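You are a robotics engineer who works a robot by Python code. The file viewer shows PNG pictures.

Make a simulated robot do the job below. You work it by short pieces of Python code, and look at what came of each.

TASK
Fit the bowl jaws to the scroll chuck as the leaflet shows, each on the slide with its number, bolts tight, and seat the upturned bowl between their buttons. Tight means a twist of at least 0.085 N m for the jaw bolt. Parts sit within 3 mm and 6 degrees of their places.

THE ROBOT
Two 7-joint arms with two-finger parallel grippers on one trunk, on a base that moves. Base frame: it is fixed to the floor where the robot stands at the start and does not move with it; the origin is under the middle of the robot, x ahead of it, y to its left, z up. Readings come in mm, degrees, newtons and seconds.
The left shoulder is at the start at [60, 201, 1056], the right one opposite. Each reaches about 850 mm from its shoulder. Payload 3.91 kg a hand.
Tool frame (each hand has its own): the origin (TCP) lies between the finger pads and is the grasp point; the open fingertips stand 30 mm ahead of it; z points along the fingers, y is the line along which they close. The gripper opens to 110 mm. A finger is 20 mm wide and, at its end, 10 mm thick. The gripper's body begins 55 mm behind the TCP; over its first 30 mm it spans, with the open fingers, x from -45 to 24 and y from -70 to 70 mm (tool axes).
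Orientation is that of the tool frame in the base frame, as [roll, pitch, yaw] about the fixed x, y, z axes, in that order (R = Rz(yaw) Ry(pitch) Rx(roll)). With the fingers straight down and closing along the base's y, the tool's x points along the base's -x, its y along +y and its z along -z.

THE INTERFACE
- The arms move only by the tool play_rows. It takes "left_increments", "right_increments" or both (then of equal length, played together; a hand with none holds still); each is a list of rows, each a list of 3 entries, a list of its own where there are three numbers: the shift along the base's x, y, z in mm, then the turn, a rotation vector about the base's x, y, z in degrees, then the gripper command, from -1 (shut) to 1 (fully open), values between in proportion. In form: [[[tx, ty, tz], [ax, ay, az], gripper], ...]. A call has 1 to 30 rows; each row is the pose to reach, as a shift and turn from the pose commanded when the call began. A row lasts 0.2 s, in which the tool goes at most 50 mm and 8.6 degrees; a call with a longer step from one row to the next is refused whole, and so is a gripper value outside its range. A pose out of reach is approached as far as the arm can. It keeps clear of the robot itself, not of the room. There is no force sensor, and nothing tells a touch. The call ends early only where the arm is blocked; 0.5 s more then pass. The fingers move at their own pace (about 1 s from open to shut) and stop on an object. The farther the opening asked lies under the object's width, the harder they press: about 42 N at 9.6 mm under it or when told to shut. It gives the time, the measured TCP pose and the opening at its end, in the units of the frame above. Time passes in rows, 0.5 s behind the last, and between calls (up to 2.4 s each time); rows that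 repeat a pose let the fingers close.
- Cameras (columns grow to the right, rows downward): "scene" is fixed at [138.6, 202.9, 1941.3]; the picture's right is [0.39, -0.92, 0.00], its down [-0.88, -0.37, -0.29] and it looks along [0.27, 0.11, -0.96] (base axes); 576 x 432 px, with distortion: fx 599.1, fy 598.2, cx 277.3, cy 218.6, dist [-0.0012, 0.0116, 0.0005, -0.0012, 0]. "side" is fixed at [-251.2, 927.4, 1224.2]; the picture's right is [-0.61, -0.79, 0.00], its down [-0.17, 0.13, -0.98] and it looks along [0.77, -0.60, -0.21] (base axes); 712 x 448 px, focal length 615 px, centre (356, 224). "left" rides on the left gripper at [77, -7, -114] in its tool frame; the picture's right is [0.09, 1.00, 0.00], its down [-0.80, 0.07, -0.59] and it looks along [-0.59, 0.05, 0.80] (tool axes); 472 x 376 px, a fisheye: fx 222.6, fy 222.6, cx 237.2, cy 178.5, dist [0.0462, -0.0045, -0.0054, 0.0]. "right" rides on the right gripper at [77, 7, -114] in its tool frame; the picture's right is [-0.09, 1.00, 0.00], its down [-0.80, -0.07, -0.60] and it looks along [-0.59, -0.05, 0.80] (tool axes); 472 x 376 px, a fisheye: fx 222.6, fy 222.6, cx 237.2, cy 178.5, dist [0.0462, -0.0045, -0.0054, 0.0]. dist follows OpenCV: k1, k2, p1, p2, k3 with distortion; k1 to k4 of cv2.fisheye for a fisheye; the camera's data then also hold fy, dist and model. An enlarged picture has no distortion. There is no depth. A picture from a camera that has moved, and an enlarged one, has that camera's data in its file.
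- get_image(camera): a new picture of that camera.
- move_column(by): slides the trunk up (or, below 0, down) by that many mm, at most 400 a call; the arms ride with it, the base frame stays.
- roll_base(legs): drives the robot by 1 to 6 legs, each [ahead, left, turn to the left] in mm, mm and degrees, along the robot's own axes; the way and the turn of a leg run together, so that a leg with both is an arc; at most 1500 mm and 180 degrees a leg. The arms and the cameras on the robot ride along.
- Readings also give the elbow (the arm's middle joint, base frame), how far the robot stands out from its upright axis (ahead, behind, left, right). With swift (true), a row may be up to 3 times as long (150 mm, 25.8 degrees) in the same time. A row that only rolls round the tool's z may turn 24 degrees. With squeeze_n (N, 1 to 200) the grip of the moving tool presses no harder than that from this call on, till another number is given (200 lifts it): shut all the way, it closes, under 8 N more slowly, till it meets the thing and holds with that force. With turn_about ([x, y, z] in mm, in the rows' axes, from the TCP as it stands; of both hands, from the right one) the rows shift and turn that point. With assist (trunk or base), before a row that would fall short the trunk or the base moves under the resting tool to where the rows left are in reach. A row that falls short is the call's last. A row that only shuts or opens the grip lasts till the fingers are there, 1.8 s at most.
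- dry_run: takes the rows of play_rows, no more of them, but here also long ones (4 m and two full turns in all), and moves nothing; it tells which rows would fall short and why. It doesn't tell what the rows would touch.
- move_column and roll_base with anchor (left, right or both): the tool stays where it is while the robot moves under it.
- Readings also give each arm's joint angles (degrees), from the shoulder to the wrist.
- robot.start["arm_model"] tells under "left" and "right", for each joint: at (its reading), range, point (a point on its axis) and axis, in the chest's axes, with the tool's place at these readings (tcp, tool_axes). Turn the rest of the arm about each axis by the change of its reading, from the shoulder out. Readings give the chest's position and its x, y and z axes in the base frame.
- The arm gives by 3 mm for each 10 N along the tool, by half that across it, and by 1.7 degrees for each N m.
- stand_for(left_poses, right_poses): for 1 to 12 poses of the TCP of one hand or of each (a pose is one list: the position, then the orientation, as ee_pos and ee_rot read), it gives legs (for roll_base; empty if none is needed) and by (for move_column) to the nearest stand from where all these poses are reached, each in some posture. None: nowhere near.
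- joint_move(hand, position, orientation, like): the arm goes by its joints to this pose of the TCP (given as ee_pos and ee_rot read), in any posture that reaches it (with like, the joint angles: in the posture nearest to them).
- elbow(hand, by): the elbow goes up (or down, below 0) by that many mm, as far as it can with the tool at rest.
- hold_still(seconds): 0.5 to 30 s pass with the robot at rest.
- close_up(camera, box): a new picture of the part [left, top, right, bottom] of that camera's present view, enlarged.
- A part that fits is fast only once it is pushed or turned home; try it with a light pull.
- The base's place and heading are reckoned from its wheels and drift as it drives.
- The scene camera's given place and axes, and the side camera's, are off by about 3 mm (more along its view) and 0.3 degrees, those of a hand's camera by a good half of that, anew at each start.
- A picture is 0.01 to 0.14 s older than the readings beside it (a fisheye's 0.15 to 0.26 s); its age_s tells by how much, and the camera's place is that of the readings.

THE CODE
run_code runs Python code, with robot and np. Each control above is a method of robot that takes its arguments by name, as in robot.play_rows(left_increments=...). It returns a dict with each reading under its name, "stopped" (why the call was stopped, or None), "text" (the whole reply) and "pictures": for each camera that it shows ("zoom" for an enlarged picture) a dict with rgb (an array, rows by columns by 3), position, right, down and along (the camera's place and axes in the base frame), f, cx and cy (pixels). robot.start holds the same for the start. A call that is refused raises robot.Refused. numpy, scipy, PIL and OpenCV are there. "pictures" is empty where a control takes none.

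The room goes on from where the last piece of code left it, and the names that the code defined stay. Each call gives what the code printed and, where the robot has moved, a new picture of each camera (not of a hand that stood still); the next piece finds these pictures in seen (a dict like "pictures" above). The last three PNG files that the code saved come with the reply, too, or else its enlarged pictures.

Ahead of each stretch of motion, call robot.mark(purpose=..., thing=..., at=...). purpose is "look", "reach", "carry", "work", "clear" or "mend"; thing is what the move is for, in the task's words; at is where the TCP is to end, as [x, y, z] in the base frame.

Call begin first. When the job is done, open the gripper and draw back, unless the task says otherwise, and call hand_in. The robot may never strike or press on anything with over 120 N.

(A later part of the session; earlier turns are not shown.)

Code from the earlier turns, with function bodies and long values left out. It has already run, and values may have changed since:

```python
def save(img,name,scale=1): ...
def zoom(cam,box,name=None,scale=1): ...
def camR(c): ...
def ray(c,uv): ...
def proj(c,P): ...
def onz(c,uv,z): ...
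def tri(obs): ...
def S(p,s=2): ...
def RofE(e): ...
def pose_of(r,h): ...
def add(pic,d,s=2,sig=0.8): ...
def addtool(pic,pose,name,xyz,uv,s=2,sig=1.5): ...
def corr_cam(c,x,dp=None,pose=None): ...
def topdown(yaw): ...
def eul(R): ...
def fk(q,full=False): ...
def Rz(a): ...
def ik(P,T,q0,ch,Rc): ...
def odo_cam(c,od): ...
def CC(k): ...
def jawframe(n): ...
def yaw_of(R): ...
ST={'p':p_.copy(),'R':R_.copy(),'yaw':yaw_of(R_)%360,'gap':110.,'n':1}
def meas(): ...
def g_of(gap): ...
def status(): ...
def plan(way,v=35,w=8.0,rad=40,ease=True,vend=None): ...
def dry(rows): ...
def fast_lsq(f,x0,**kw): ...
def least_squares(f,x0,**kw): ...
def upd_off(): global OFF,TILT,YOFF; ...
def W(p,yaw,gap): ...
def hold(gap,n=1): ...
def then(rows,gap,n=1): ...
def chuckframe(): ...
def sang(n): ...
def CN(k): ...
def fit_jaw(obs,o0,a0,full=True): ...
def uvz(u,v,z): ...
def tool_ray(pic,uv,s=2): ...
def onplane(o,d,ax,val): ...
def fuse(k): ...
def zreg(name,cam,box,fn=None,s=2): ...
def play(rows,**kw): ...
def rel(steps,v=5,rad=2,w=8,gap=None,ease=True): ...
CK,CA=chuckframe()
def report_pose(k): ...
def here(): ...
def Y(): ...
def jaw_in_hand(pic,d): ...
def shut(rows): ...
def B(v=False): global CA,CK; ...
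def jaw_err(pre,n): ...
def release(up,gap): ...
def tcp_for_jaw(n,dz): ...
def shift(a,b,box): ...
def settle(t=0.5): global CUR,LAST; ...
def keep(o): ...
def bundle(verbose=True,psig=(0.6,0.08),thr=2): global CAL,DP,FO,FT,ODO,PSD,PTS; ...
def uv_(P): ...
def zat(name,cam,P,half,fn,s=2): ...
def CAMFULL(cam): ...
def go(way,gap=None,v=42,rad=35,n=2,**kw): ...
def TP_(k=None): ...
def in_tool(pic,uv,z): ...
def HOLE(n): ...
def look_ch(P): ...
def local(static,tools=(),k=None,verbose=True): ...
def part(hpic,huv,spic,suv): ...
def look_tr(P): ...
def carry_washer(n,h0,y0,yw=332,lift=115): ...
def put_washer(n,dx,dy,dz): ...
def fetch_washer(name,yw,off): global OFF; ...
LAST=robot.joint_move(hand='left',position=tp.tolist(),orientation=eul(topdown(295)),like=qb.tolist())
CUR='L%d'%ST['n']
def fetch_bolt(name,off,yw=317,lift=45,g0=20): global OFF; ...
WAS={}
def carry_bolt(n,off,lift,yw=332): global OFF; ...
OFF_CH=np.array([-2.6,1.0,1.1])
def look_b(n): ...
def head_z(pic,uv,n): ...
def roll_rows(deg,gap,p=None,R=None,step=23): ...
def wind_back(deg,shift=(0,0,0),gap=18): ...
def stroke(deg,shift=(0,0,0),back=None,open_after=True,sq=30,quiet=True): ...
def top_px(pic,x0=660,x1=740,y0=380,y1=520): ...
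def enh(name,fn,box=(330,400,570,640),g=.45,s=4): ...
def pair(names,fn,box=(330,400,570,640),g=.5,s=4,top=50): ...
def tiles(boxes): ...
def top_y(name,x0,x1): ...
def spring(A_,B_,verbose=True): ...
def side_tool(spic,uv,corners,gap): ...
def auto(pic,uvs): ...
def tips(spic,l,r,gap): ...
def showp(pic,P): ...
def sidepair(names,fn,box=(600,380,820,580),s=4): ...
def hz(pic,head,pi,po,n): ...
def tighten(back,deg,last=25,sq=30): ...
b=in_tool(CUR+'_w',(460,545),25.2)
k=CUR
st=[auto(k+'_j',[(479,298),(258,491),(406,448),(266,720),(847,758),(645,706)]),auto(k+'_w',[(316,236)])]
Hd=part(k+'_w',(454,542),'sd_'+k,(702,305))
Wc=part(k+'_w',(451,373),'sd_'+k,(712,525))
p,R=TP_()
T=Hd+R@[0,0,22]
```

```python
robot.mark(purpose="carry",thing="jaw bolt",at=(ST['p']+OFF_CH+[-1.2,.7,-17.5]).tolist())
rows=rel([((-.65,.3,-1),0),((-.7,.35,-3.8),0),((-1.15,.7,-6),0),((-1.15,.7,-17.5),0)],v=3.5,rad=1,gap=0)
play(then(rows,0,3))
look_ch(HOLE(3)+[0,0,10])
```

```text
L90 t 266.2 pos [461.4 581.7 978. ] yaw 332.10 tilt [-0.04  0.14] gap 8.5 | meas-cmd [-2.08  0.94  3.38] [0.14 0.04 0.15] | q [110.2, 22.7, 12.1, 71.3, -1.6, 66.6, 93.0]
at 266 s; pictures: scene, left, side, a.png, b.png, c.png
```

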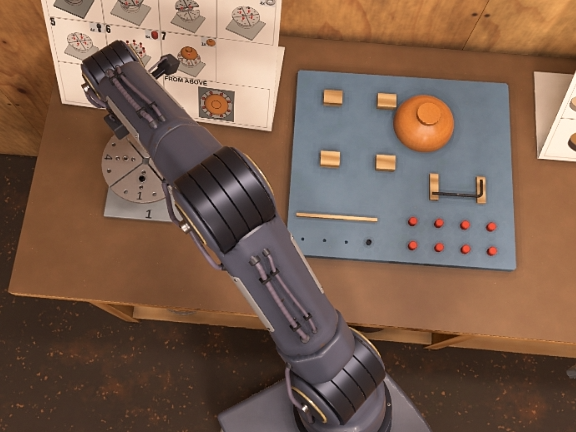

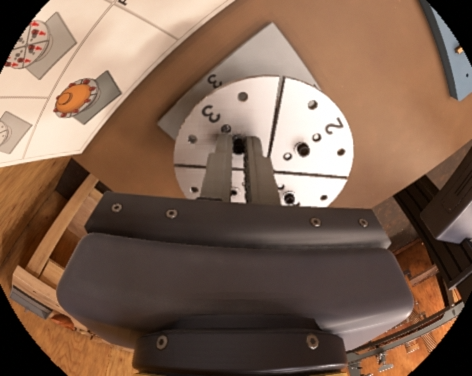

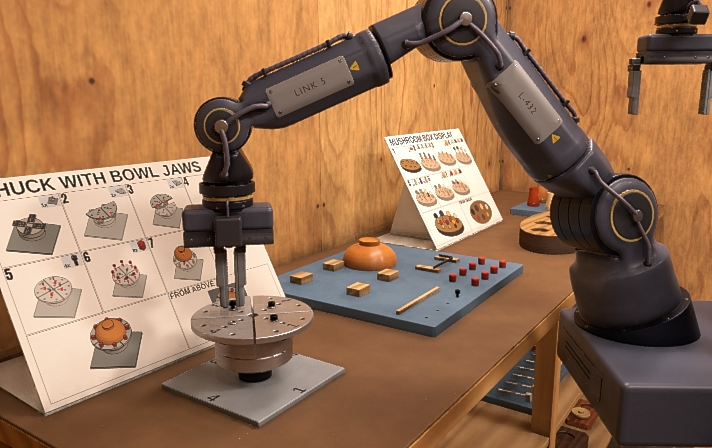

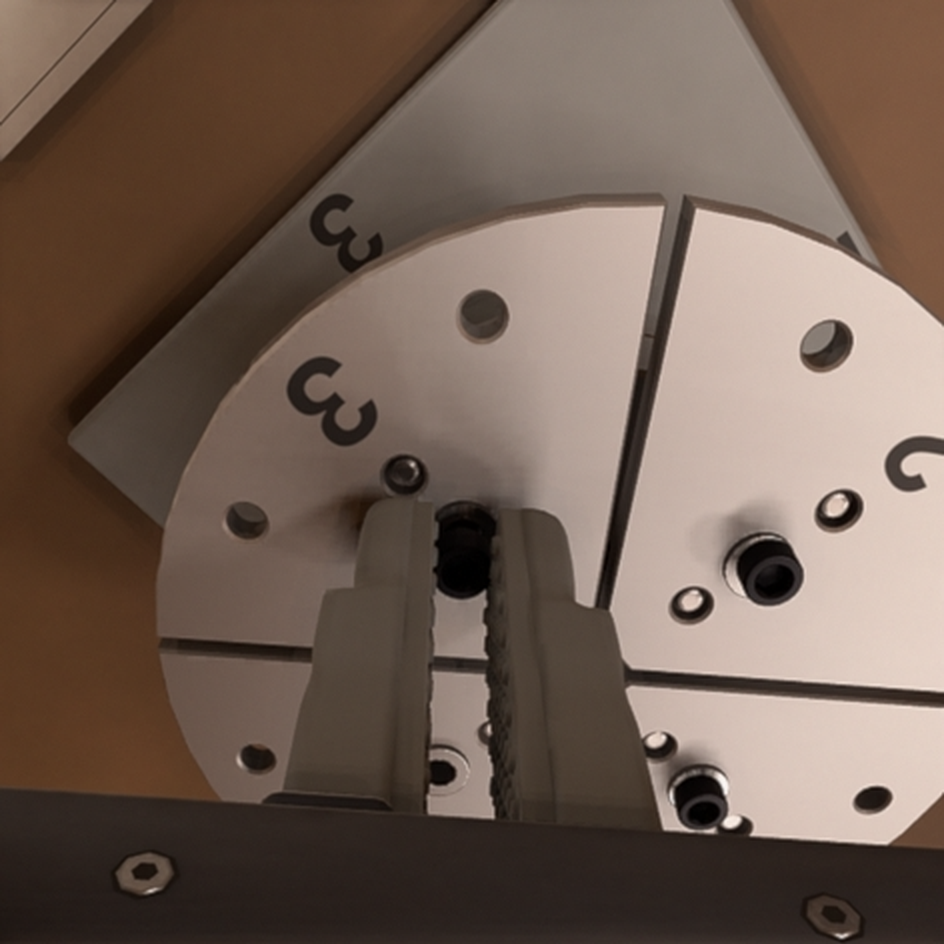

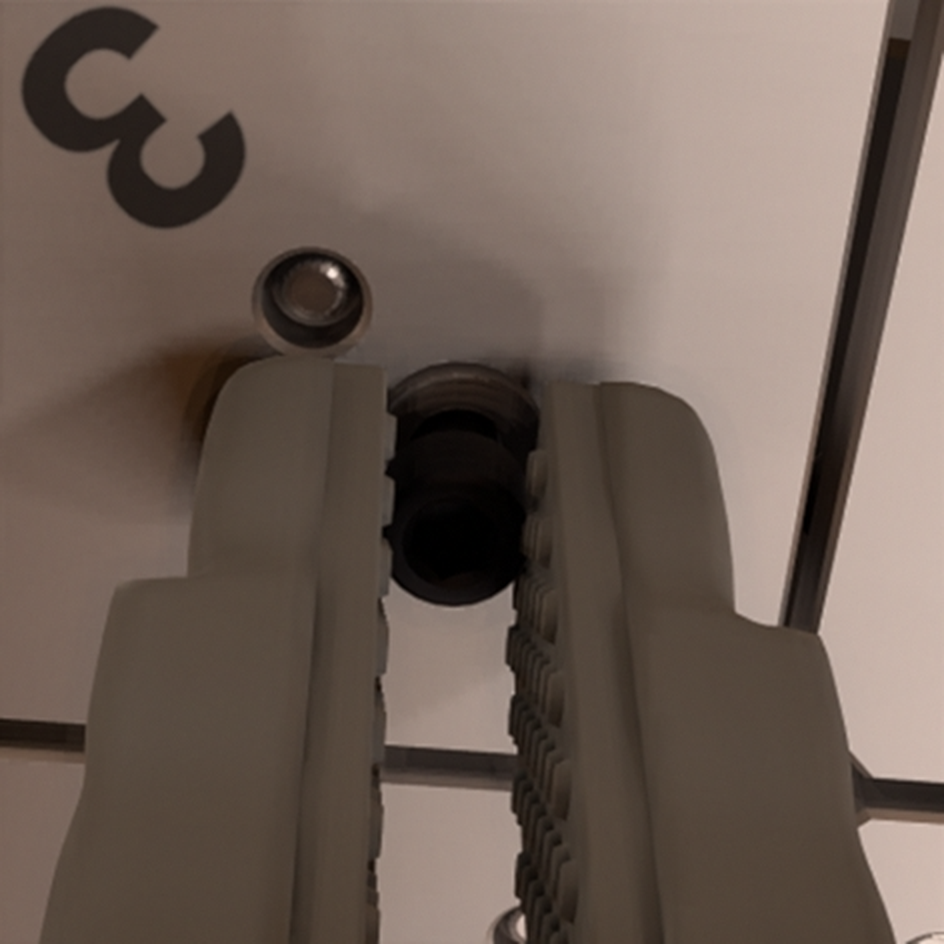

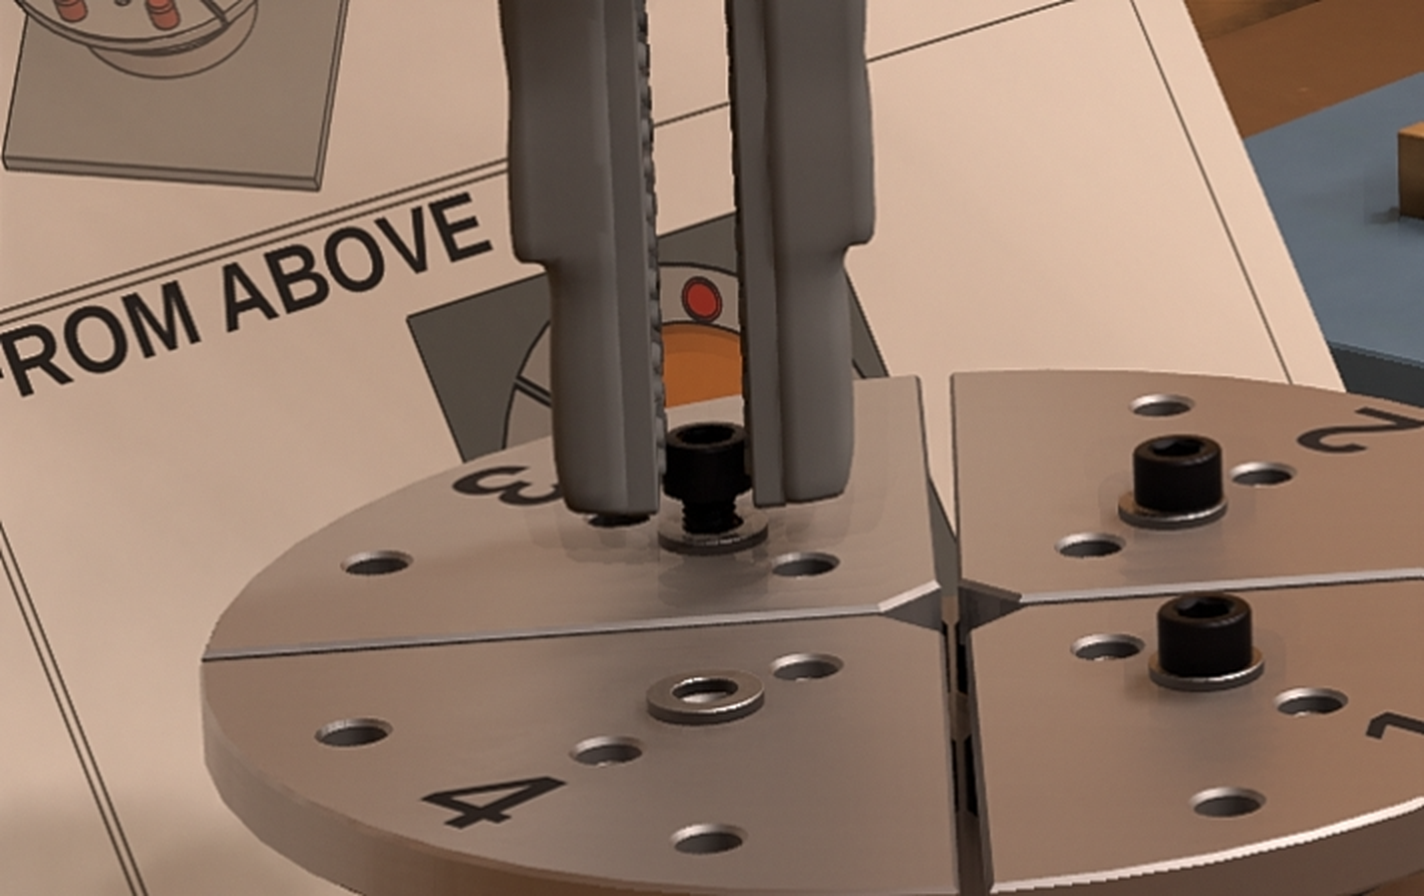

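```python
robot.mark(purpose="work",thing="jaw bolt",at=(ST['p']+OFF_CH).tolist())
play(then(then(roll_rows(262,0),0,1),18,1),squeeze_n=30)
print([l for l in LAST['text'].split('\n') if 'allow' in l])
zreg(CUR+'_w','left',[200,105,280,185],'c.png')
stroke(340,shift=(0,0,-.4),quiet=False)
print([l for l in LAST['text'].split('\n') if 'allow' in l])
zreg(CUR+'_w','left',[200,105,280,185],'a.png')
```

```text
L91 t 269.7 pos [461.8 581.9 975.1] yaw 69.90 tilt [-0.2  -0.25] gap 18.5 | meas-cmd [-1.68  1.14  0.48] [-0.25  0.2  -0.05] | q [117.7, 24.0, 23.5, 71.1, -7.3, 67.0, -165.7]
["left joints allow a turn about the tool's z of: [10.0, -360.0]"]
L92 t 275.0 pos [461.8 581.5 974.1] yaw 410.10 tilt [-0.33 -0.24] gap 8.9 | meas-cmd [-1.68  0.74 -0.12] [-0.24  0.33  0.15] | q [79.4, 25.7, -35.3, 71.4, 22.6, 69.0, 156.1]
L93 t 279.2 pos [461.7 582.2 975.4] yaw 69.90 tilt [-0.15  0.16] gap 17.6 | meas-cmd [-1.78  1.44  1.18] [ 0.16  0.15 -0.05] | q [117.2, 23.5, 22.5, 71.6, -6.9, 66.4, -165.8]
["left joints allow a turn about the tool's z of: [10.0, -360.0]"]
at 279 s; pictures: scene, left, side, c.png, a.png
```

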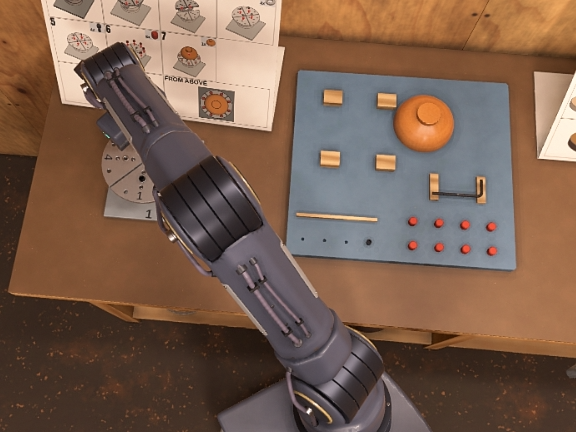

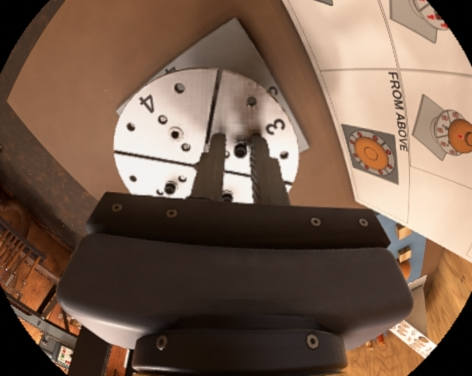

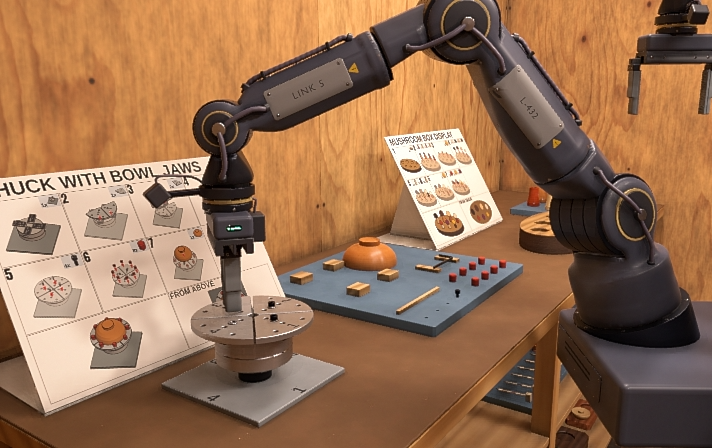

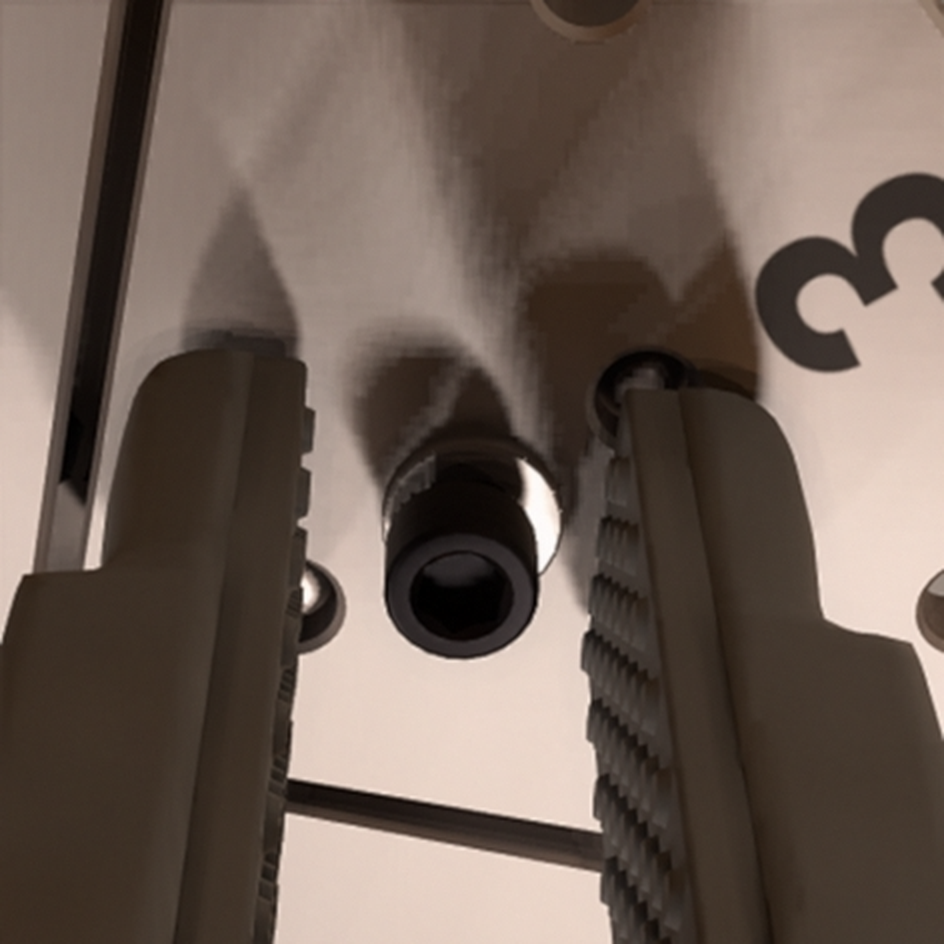

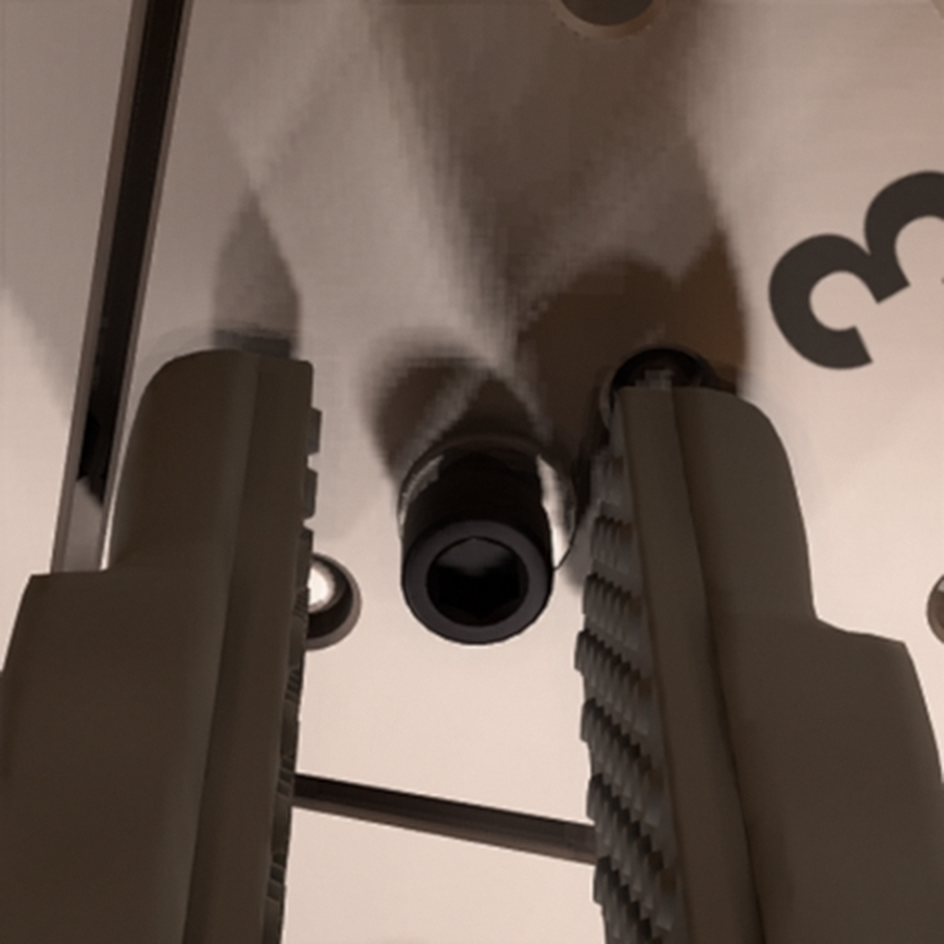

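```python
print(ST['R']@in_tool(CUR+'_w',(477,581),23.3))
stroke(347,shift=(.5,-1.1,0),quiet=False)
for i in range(2): stroke(347)
zreg(CUR+'_w','left',[200,105,280,185],'b.png')
tighten(347,347)
```

```text
[  1.08  -1.69 -23.3 ]
L94 t 284.3 pos [461.  580.6 974.1] yaw 417.30 tilt [0.11 0.17] gap 8.7 | meas-cmd [-2.98  0.94 -0.12] [ 0.17 -0.11  0.35] | q [77.6, 25.7, -37.9, 72.1, 24.1, 68.7, 162.3]
L95 t 288.4 pos [463.3 578.7 975.5] yaw 69.80 tilt [-0.15  0.16] gap 17.8 | meas-cmd [-0.68 -0.96  1.28] [ 0.16  0.15 -0.15] | q [117.2, 23.4, 22.8, 72.0, -7.0, 66.1, -165.8]
L97 t 297.9 pos [461.7 578.8 974.9] yaw 69.80 tilt [-0.32  0.01] gap 17.9 | meas-cmd [-2.28 -0.86  0.68] [ 0.01  0.32 -0.15] | q [116.9, 23.5, 22.6, 71.7, -7.0, 66.6, -165.7]
L99 t 307.3 pos [462.8 579.6 975.8] yaw 69.90 tilt [-0.5   0.08] gap 17.7 | meas-cmd [-1.18 -0.06  1.58] [ 0.08  0.5  -0.05] | q [117.2, 23.5, 23.1, 71.7, -7.4, 66.6, -165.3]
L102 t 316.9 pos [461.1 580.9 975.5] yaw 70.00 tilt [-0.13 -0.06] gap 8.7 | meas-cmd [-2.88  1.24  1.28] [-0.06  0.13  0.05] | q [116.6, 23.5, 21.8, 71.7, -6.4, 66.5, -166.0]
at 317 s; pictures: scene, left, side, b.png, a.png, c.png
```

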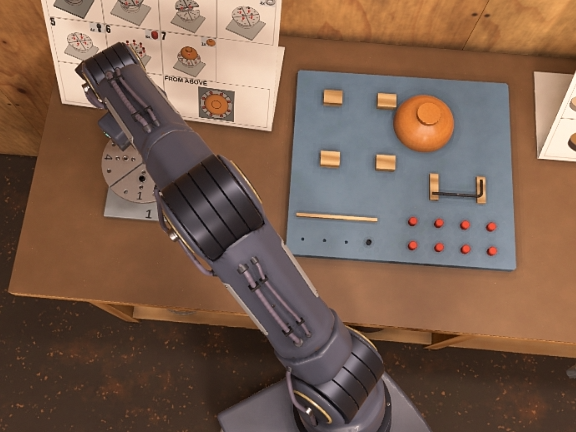

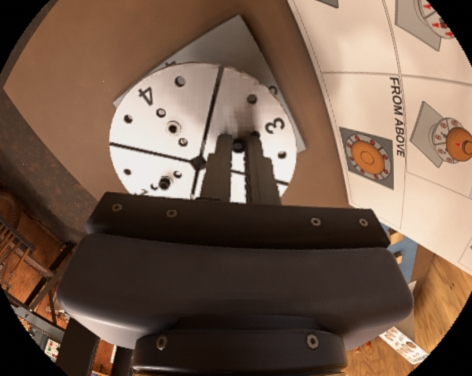

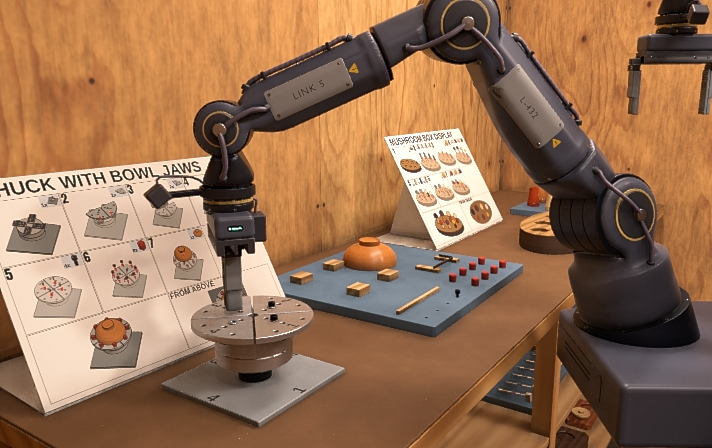

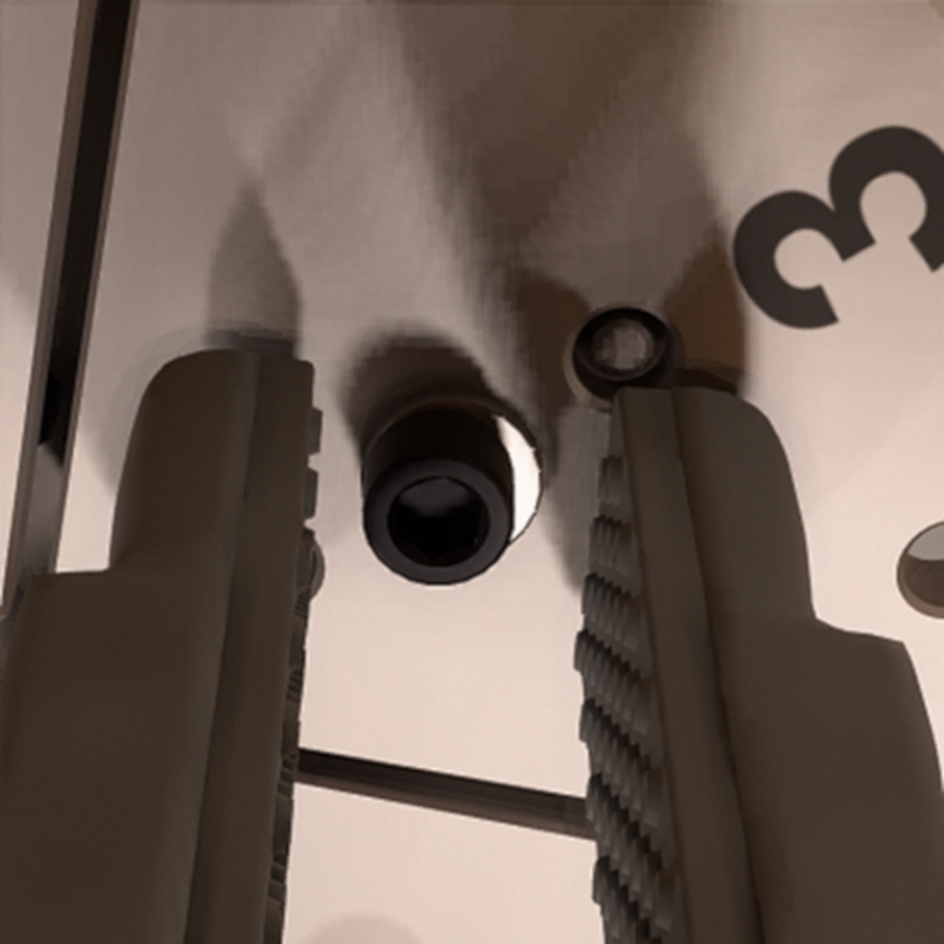

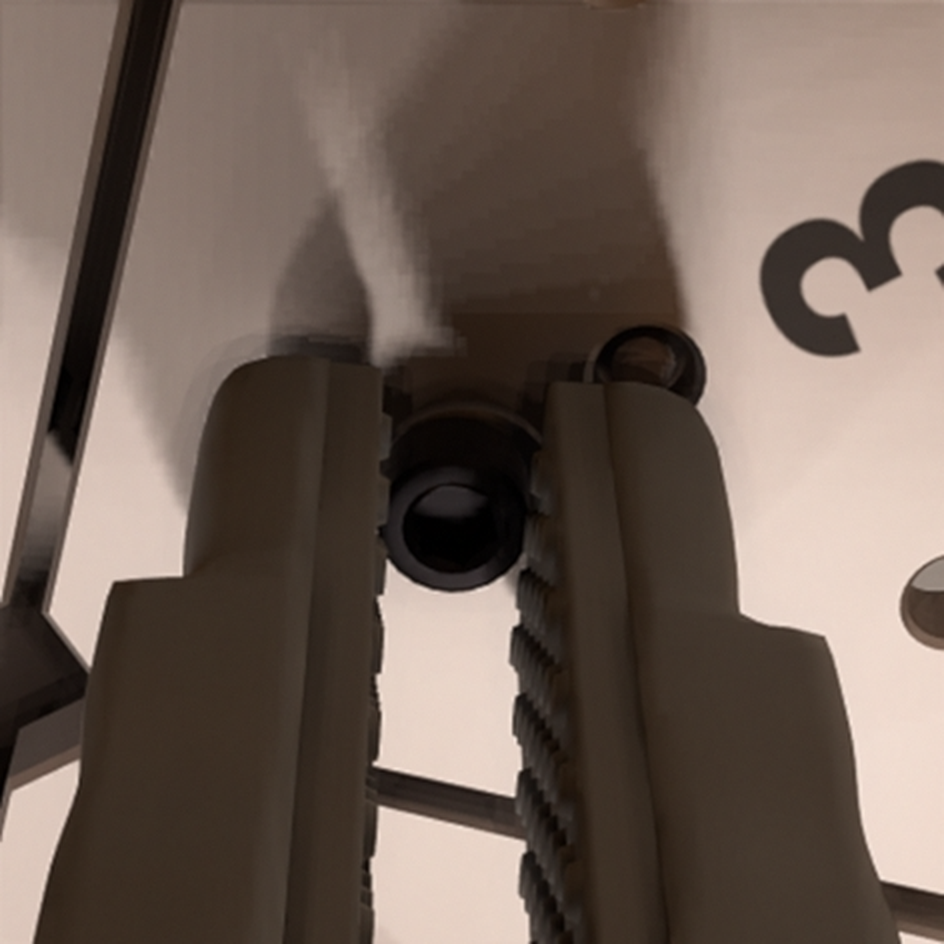

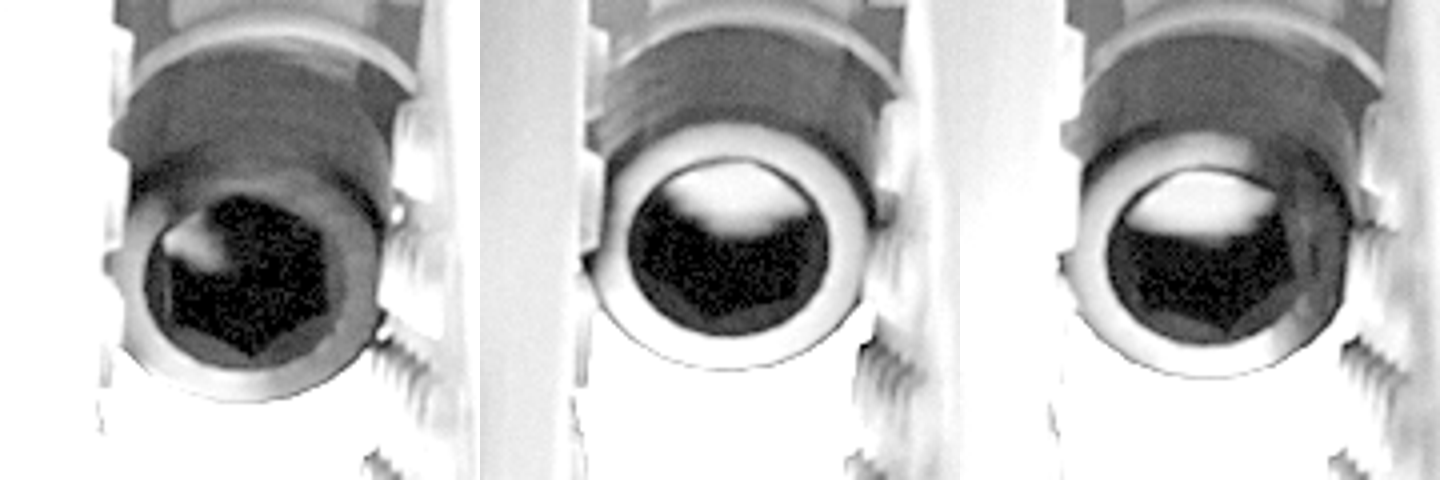

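```python
robot.mark(purpose="clear",thing="jaw bolt",at=(ST['p']+OFF_CH).tolist())
play(hold(20,1),quiet=True)
fetch_bolt('b4',[-2.1,.1,.5],yw=215)
zat('ck_'+CUR,'side',CK+[0,0,15],59,'b.png')
```

```text
L104 t 323.1 pos [457.6 148.8 905.5] yaw 215.00 tilt [-0.06  0.08] gap 19.8 | meas-cmd [-2.09  0.16  0.42] [0.08 0.06 0.05] | q [108.0, 10.0, 75.1, 133.3, -42.9, 40.5, 73.7]
at 323 s; pictures: scene, left, side, a.png, b.png
```

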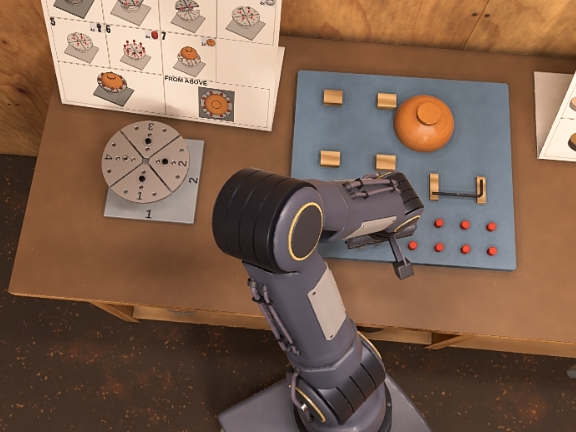

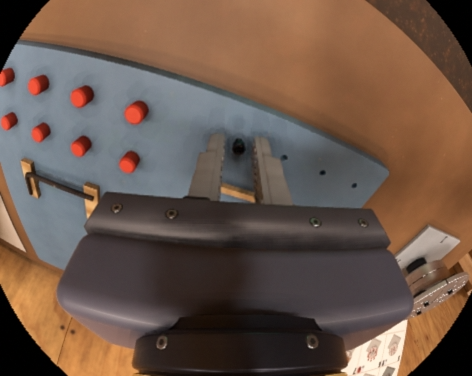

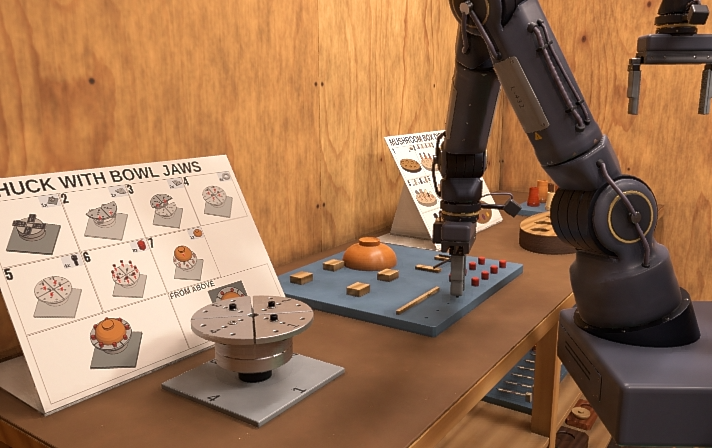

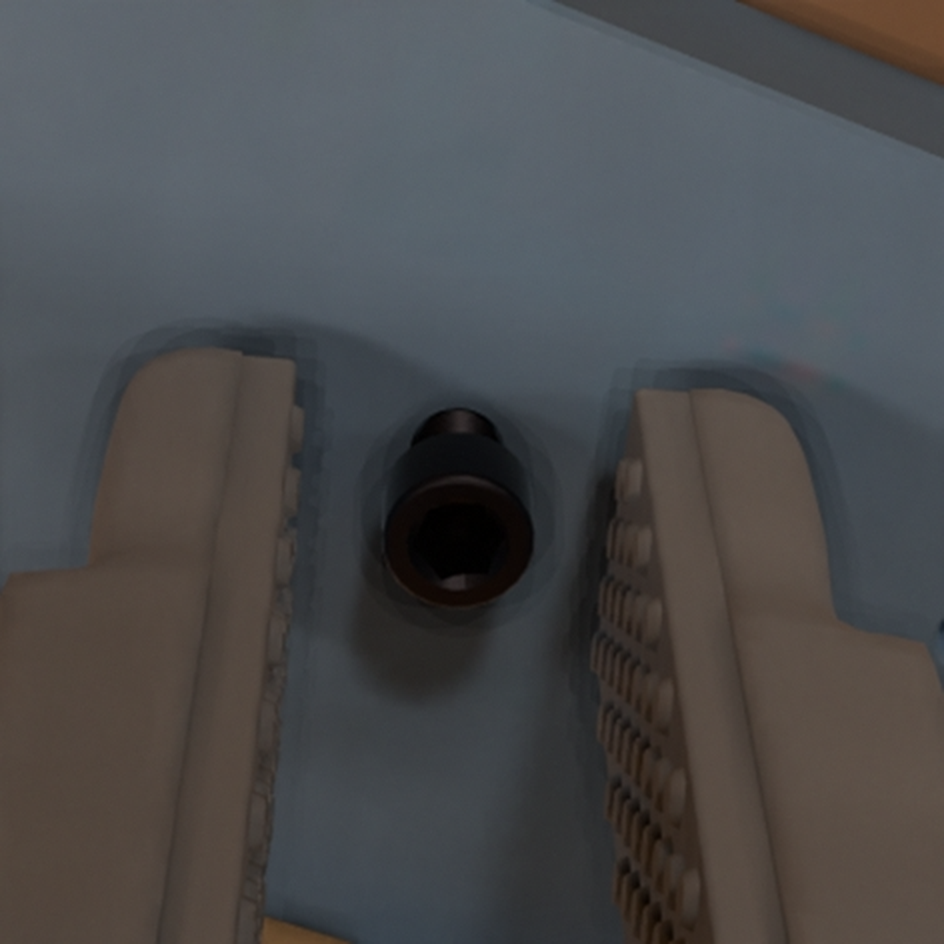

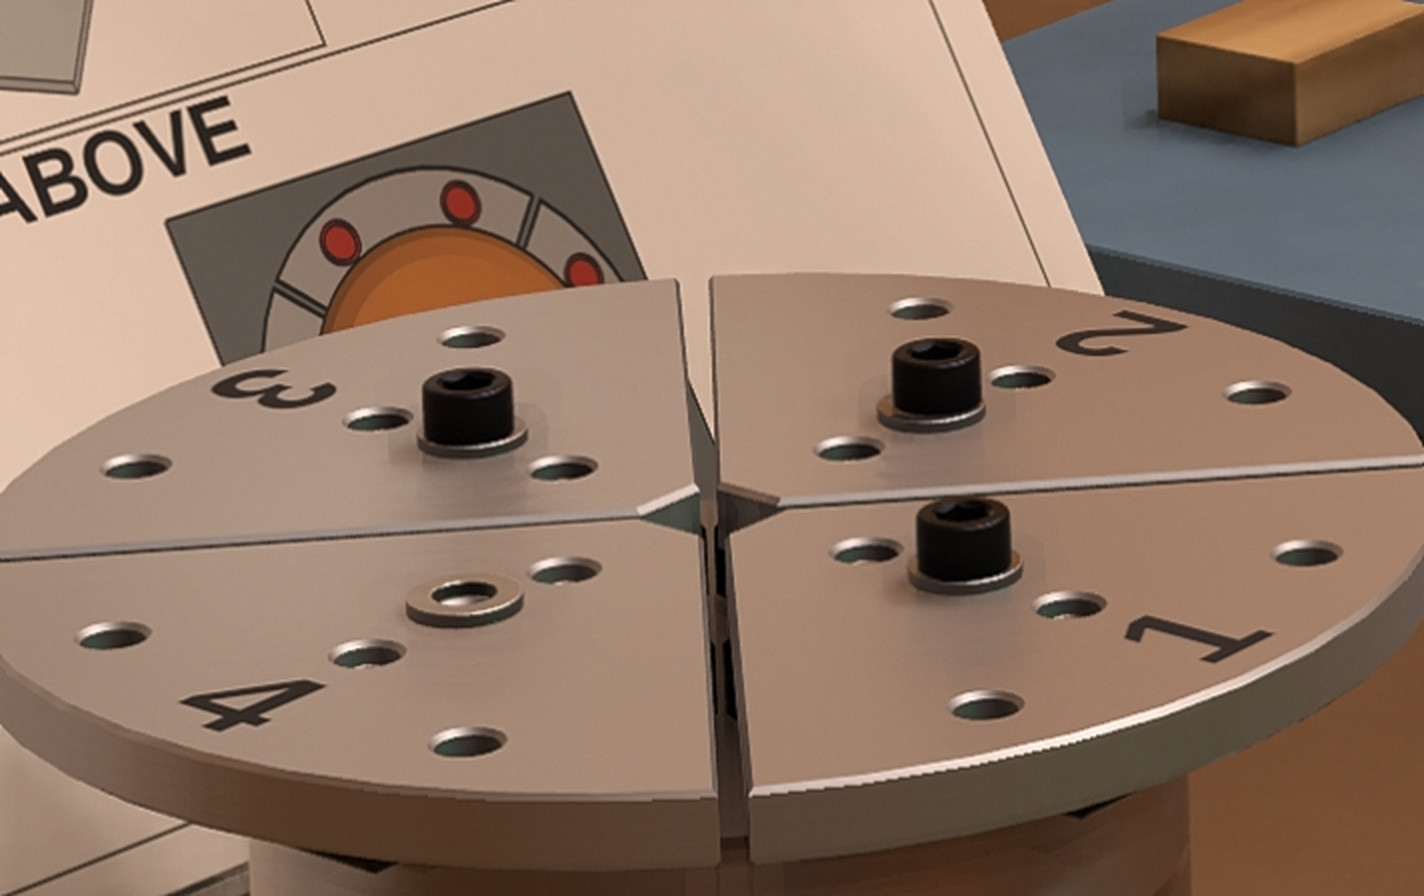

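```python
print(head_z('ck_'+CUR,(467,380),3))
b=in_tool(CUR+'_w',(458,541),25.2);print(b)
play(hold(0,1),squeeze_n=25)
if 7.5<LAST['left_finger_gap']<11:
    BH=np.array([b[0],0,25.2])
    carry_bolt(4,[-2.1,.1,.5],115)
```

```text
(np.float64(7.3), array([0.01, 0.03]))
[ 0.5   0.24 25.2 ]
L105 t 324.4 pos [457.8 148.8 905.4] yaw 215.00 tilt [-0.34  0.13] gap 8.9 | meas-cmd [-1.89  0.16  0.32] [0.13 0.34 0.05] | q [107.8, 10.3, 74.9, 133.1, -42.9, 40.8, 73.6]
L106 t 329.4 pos [417.2 604.3 992. ] yaw 332.10 tilt [-0.13  0.18] gap 8.8 | meas-cmd [-2.13  0.45 -0.12] [0.18 0.13 0.15] | q [111.0, 21.7, 2.9, 70.3, 5.5, 68.8, 82.9]
at 329 s; pictures: scene, left, side, a.png, b.png, c.png
```

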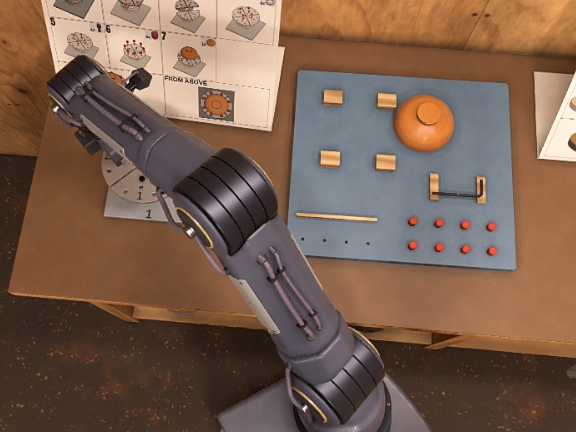

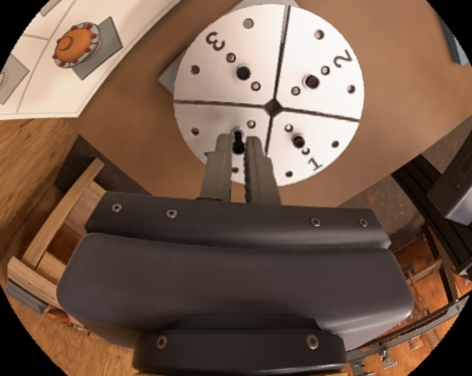

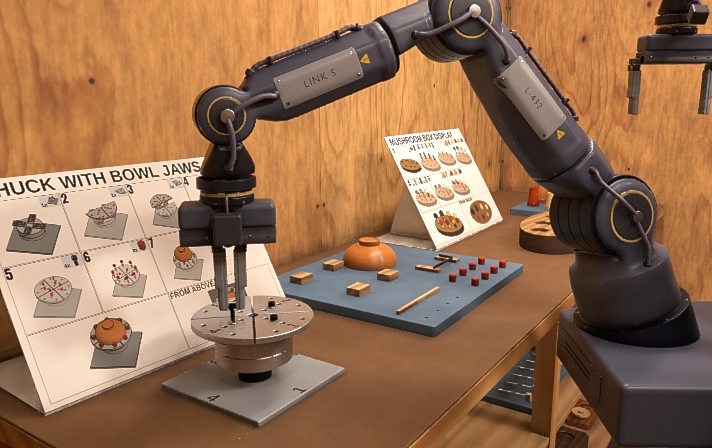

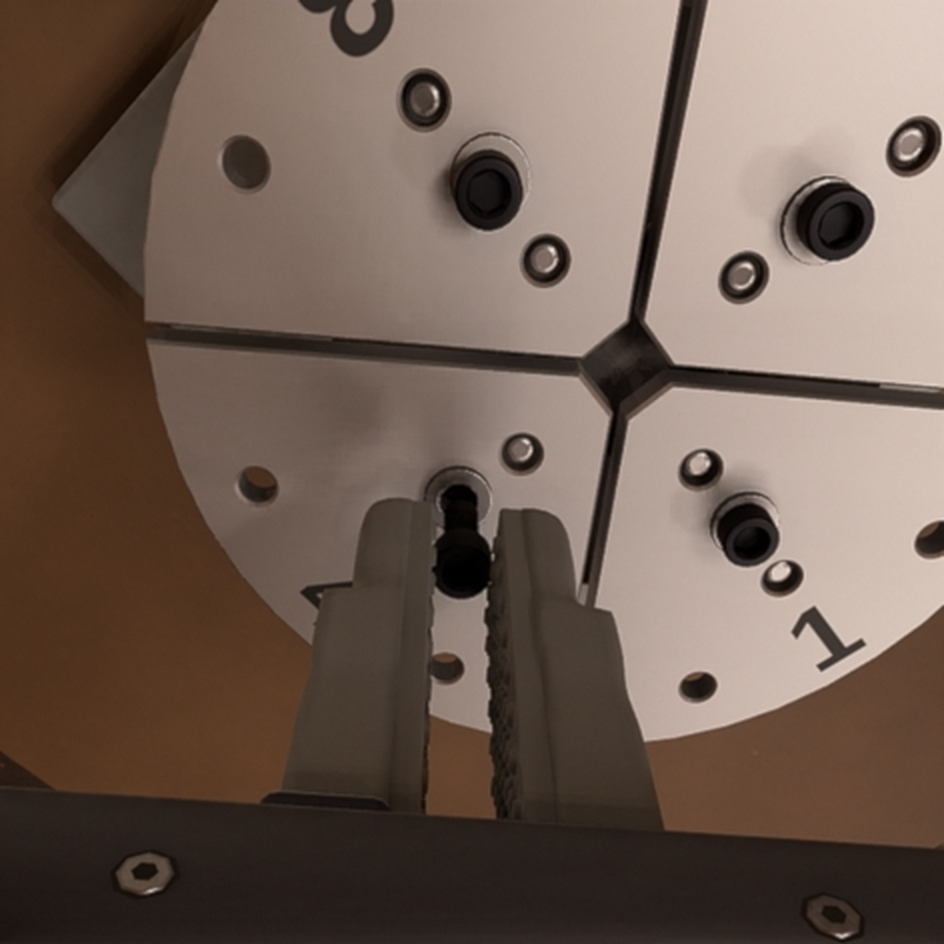

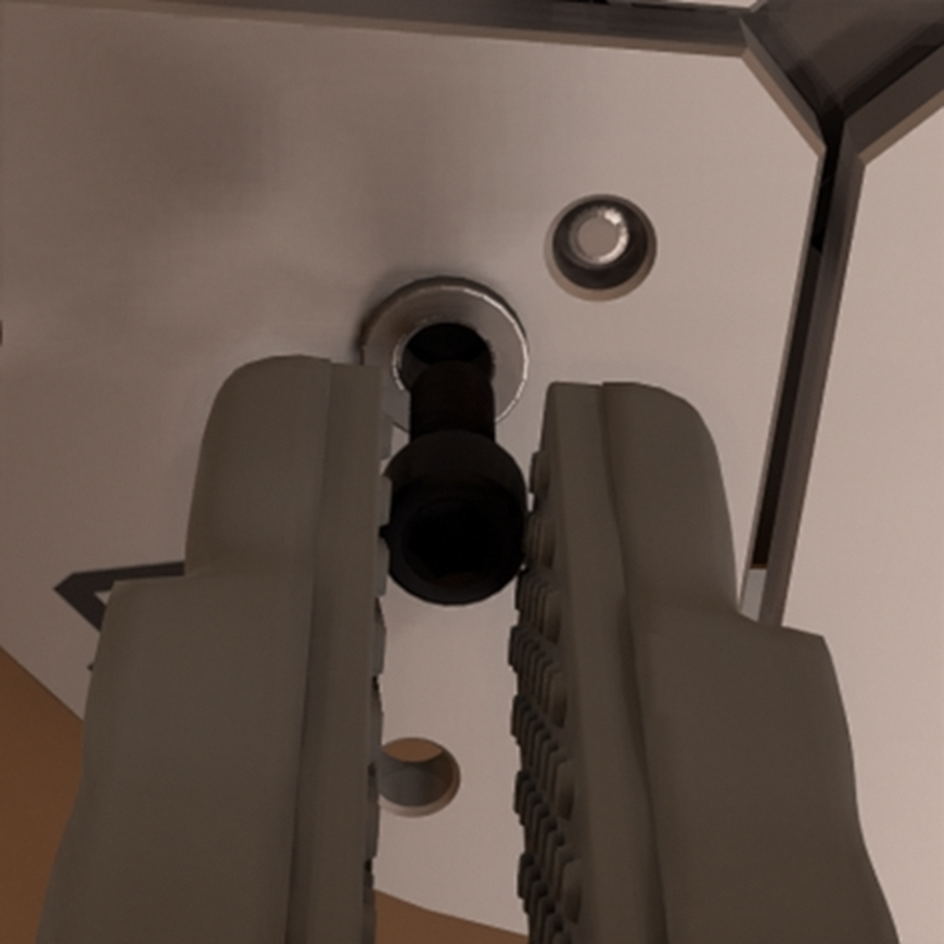

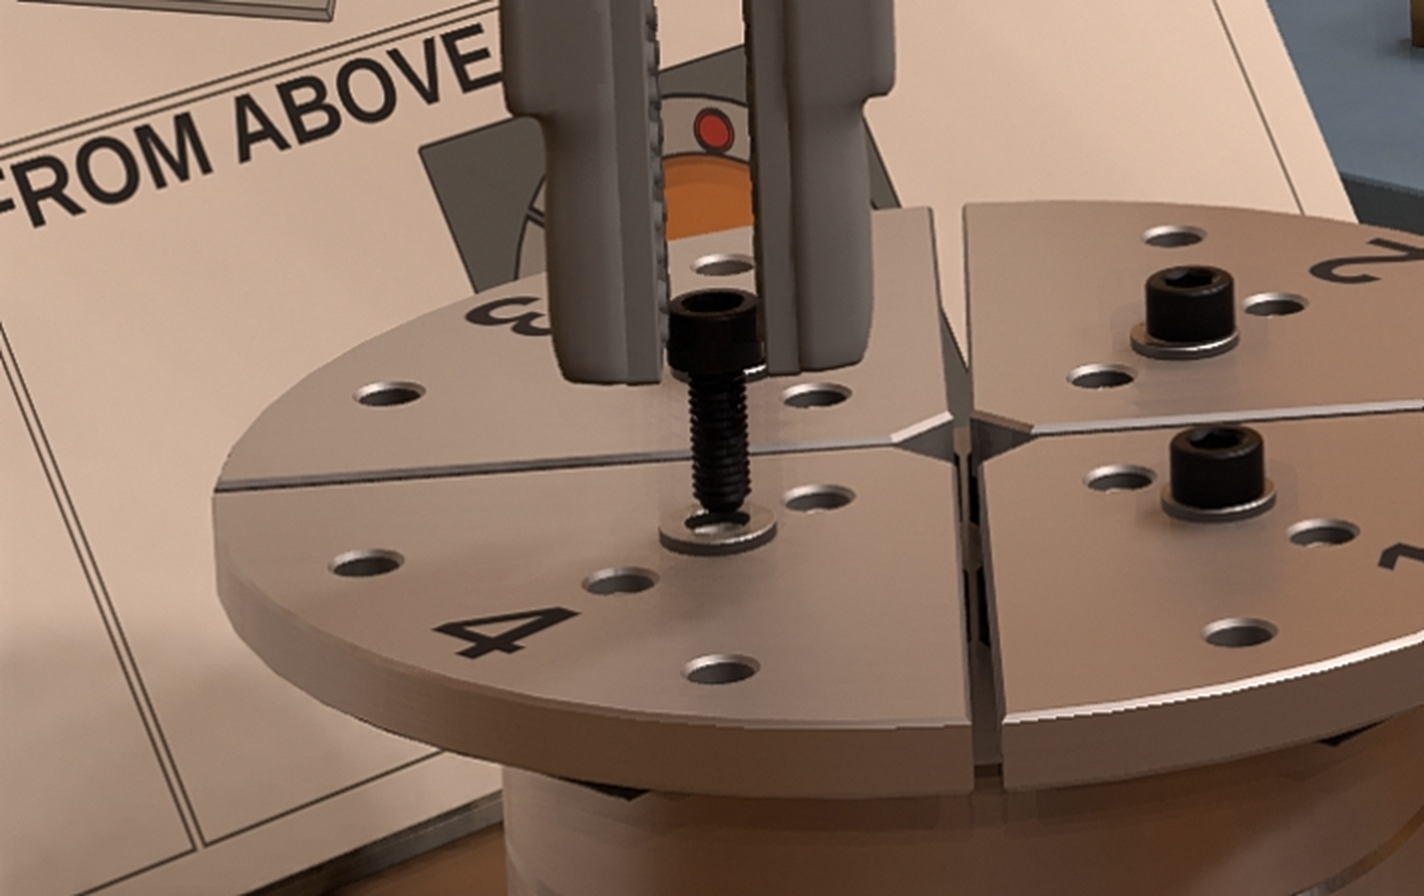

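```python
k=CUR
st=[auto(k+'_j',[(245,162),(425,99),(546,260),(522,453),(256,485),(701,469),(698,687),(782,577)]),auto(k+'_w',[(601,247),(414,776)])];print(st)
local(st,tips('sd_'+k,(661,383),(766,375),8.8))
Hd=part(k+'_w',(454,541),'sd_'+k,(712,302));print('head-hole',Hd-HOLE(4))
Wc=part(k+'_w',(445,359),'sd_'+k,(717,523));print('washer-hole',Wc-HOLE(4))
pair([k+'_w'],'a.png',box=(330,280,570,640),s=5,top=40)
p,R=TP_();T=Hd+R@[0,0,22];print('tip if straight',T-HOLE(4),showp('sd_'+k,T),showp(k+'_w',T))
print((PTS['J4i']+PTS['J4o'])/2-HOLE(4))
```

```text
[('L106_j', {'J3a': (245, 162), 'J3o': (425, 99), 'J3i': (546, 260), 'J4i': (522, 453), 'J4b': (256, 485), 'J1i': (701, 469), 'J1b': (698, 687), 'J1o': (782, 577)}), ('L106_w', {'J4i': (601, 247), 'J4a': (414, 776)})]
pose fit max px 1.1898395171332368 [-0.92  0.48  0.22 -0.07 -0.05  0.01]
L106 true [416.16 604.63 992.19] true-cmd [-3.17  0.78  0.07] true-ee [-1.04  0.33  0.19]
part [416.63 604.49 967.06] miss [0.04, 0.04] in tool [ 0.52 -0.06 25.13]
head-hole [ 0.04 -0.28 25.64]
part [417.9  604.52 942.7 ] miss [0.01, 0.01] in tool [ 1.66 -0.64 49.49]
washer-hole [ 1.3  -0.25  1.27]
tip if straight [ 0.02 -0.24  3.64] [721.72 504.92] [451.68 388.94]
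[ 0.19 -0.03 -0.01]
at 329 s; pictures: a.png
```

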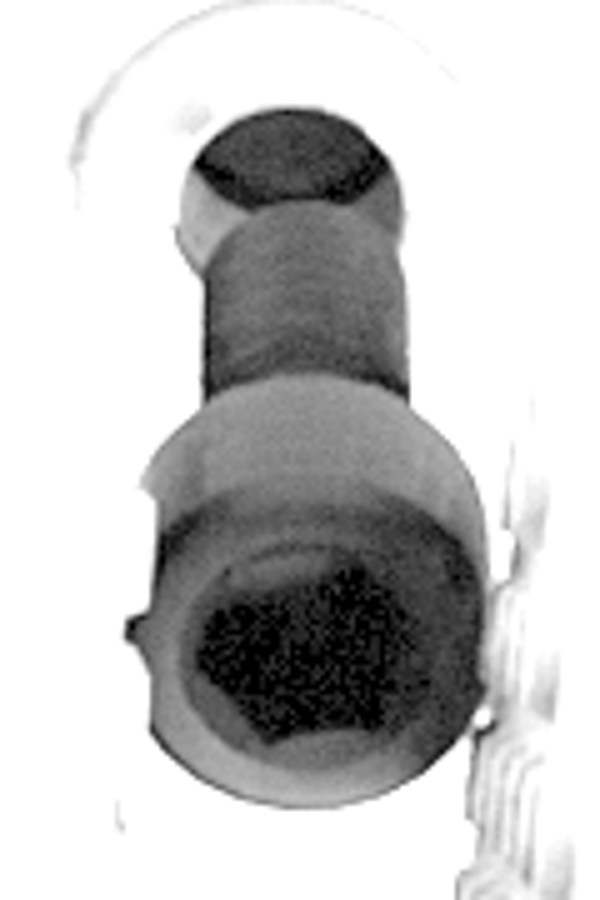

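```python
robot.mark(purpose="carry",thing="jaw bolt",at=(ST['p']+OFF_CH+[.2,.2,-16.6]).tolist())
rows=rel([((.9,0,-.6),0),((.85,0,-3.1),0),((.25,.15,-5.2),0),((.15,.15,-16.6),0)],v=3.2,rad=.8,gap=0)
print(np.array([r[0]-ST['p'] for r in rows]).round(2))
play(then(rows,0,3))
look_b(4)
```

```text
[[  0.83   0.    -0.86]
 [  0.76   0.02  -3.3 ]
 [  0.24   0.15  -6.31]
 [  0.21   0.15  -9.38]
 [  0.19   0.15 -12.45]
 [  0.17   0.15 -14.84]
 [  0.15   0.15 -16.14]
 [  0.15   0.15 -16.6 ]]
L107 t 331.7 pos [416.4 604.6 980.5] yaw 332.10 tilt [-0.08  0.27] gap 8.8 | meas-cmd [-3.08  0.6   4.98] [0.27 0.08 0.15] | q [110.5, 22.7, 2.6, 71.3, 5.5, 66.7, 82.9]
at 332 s; pictures: scene, left, side, a.png, b.png
```

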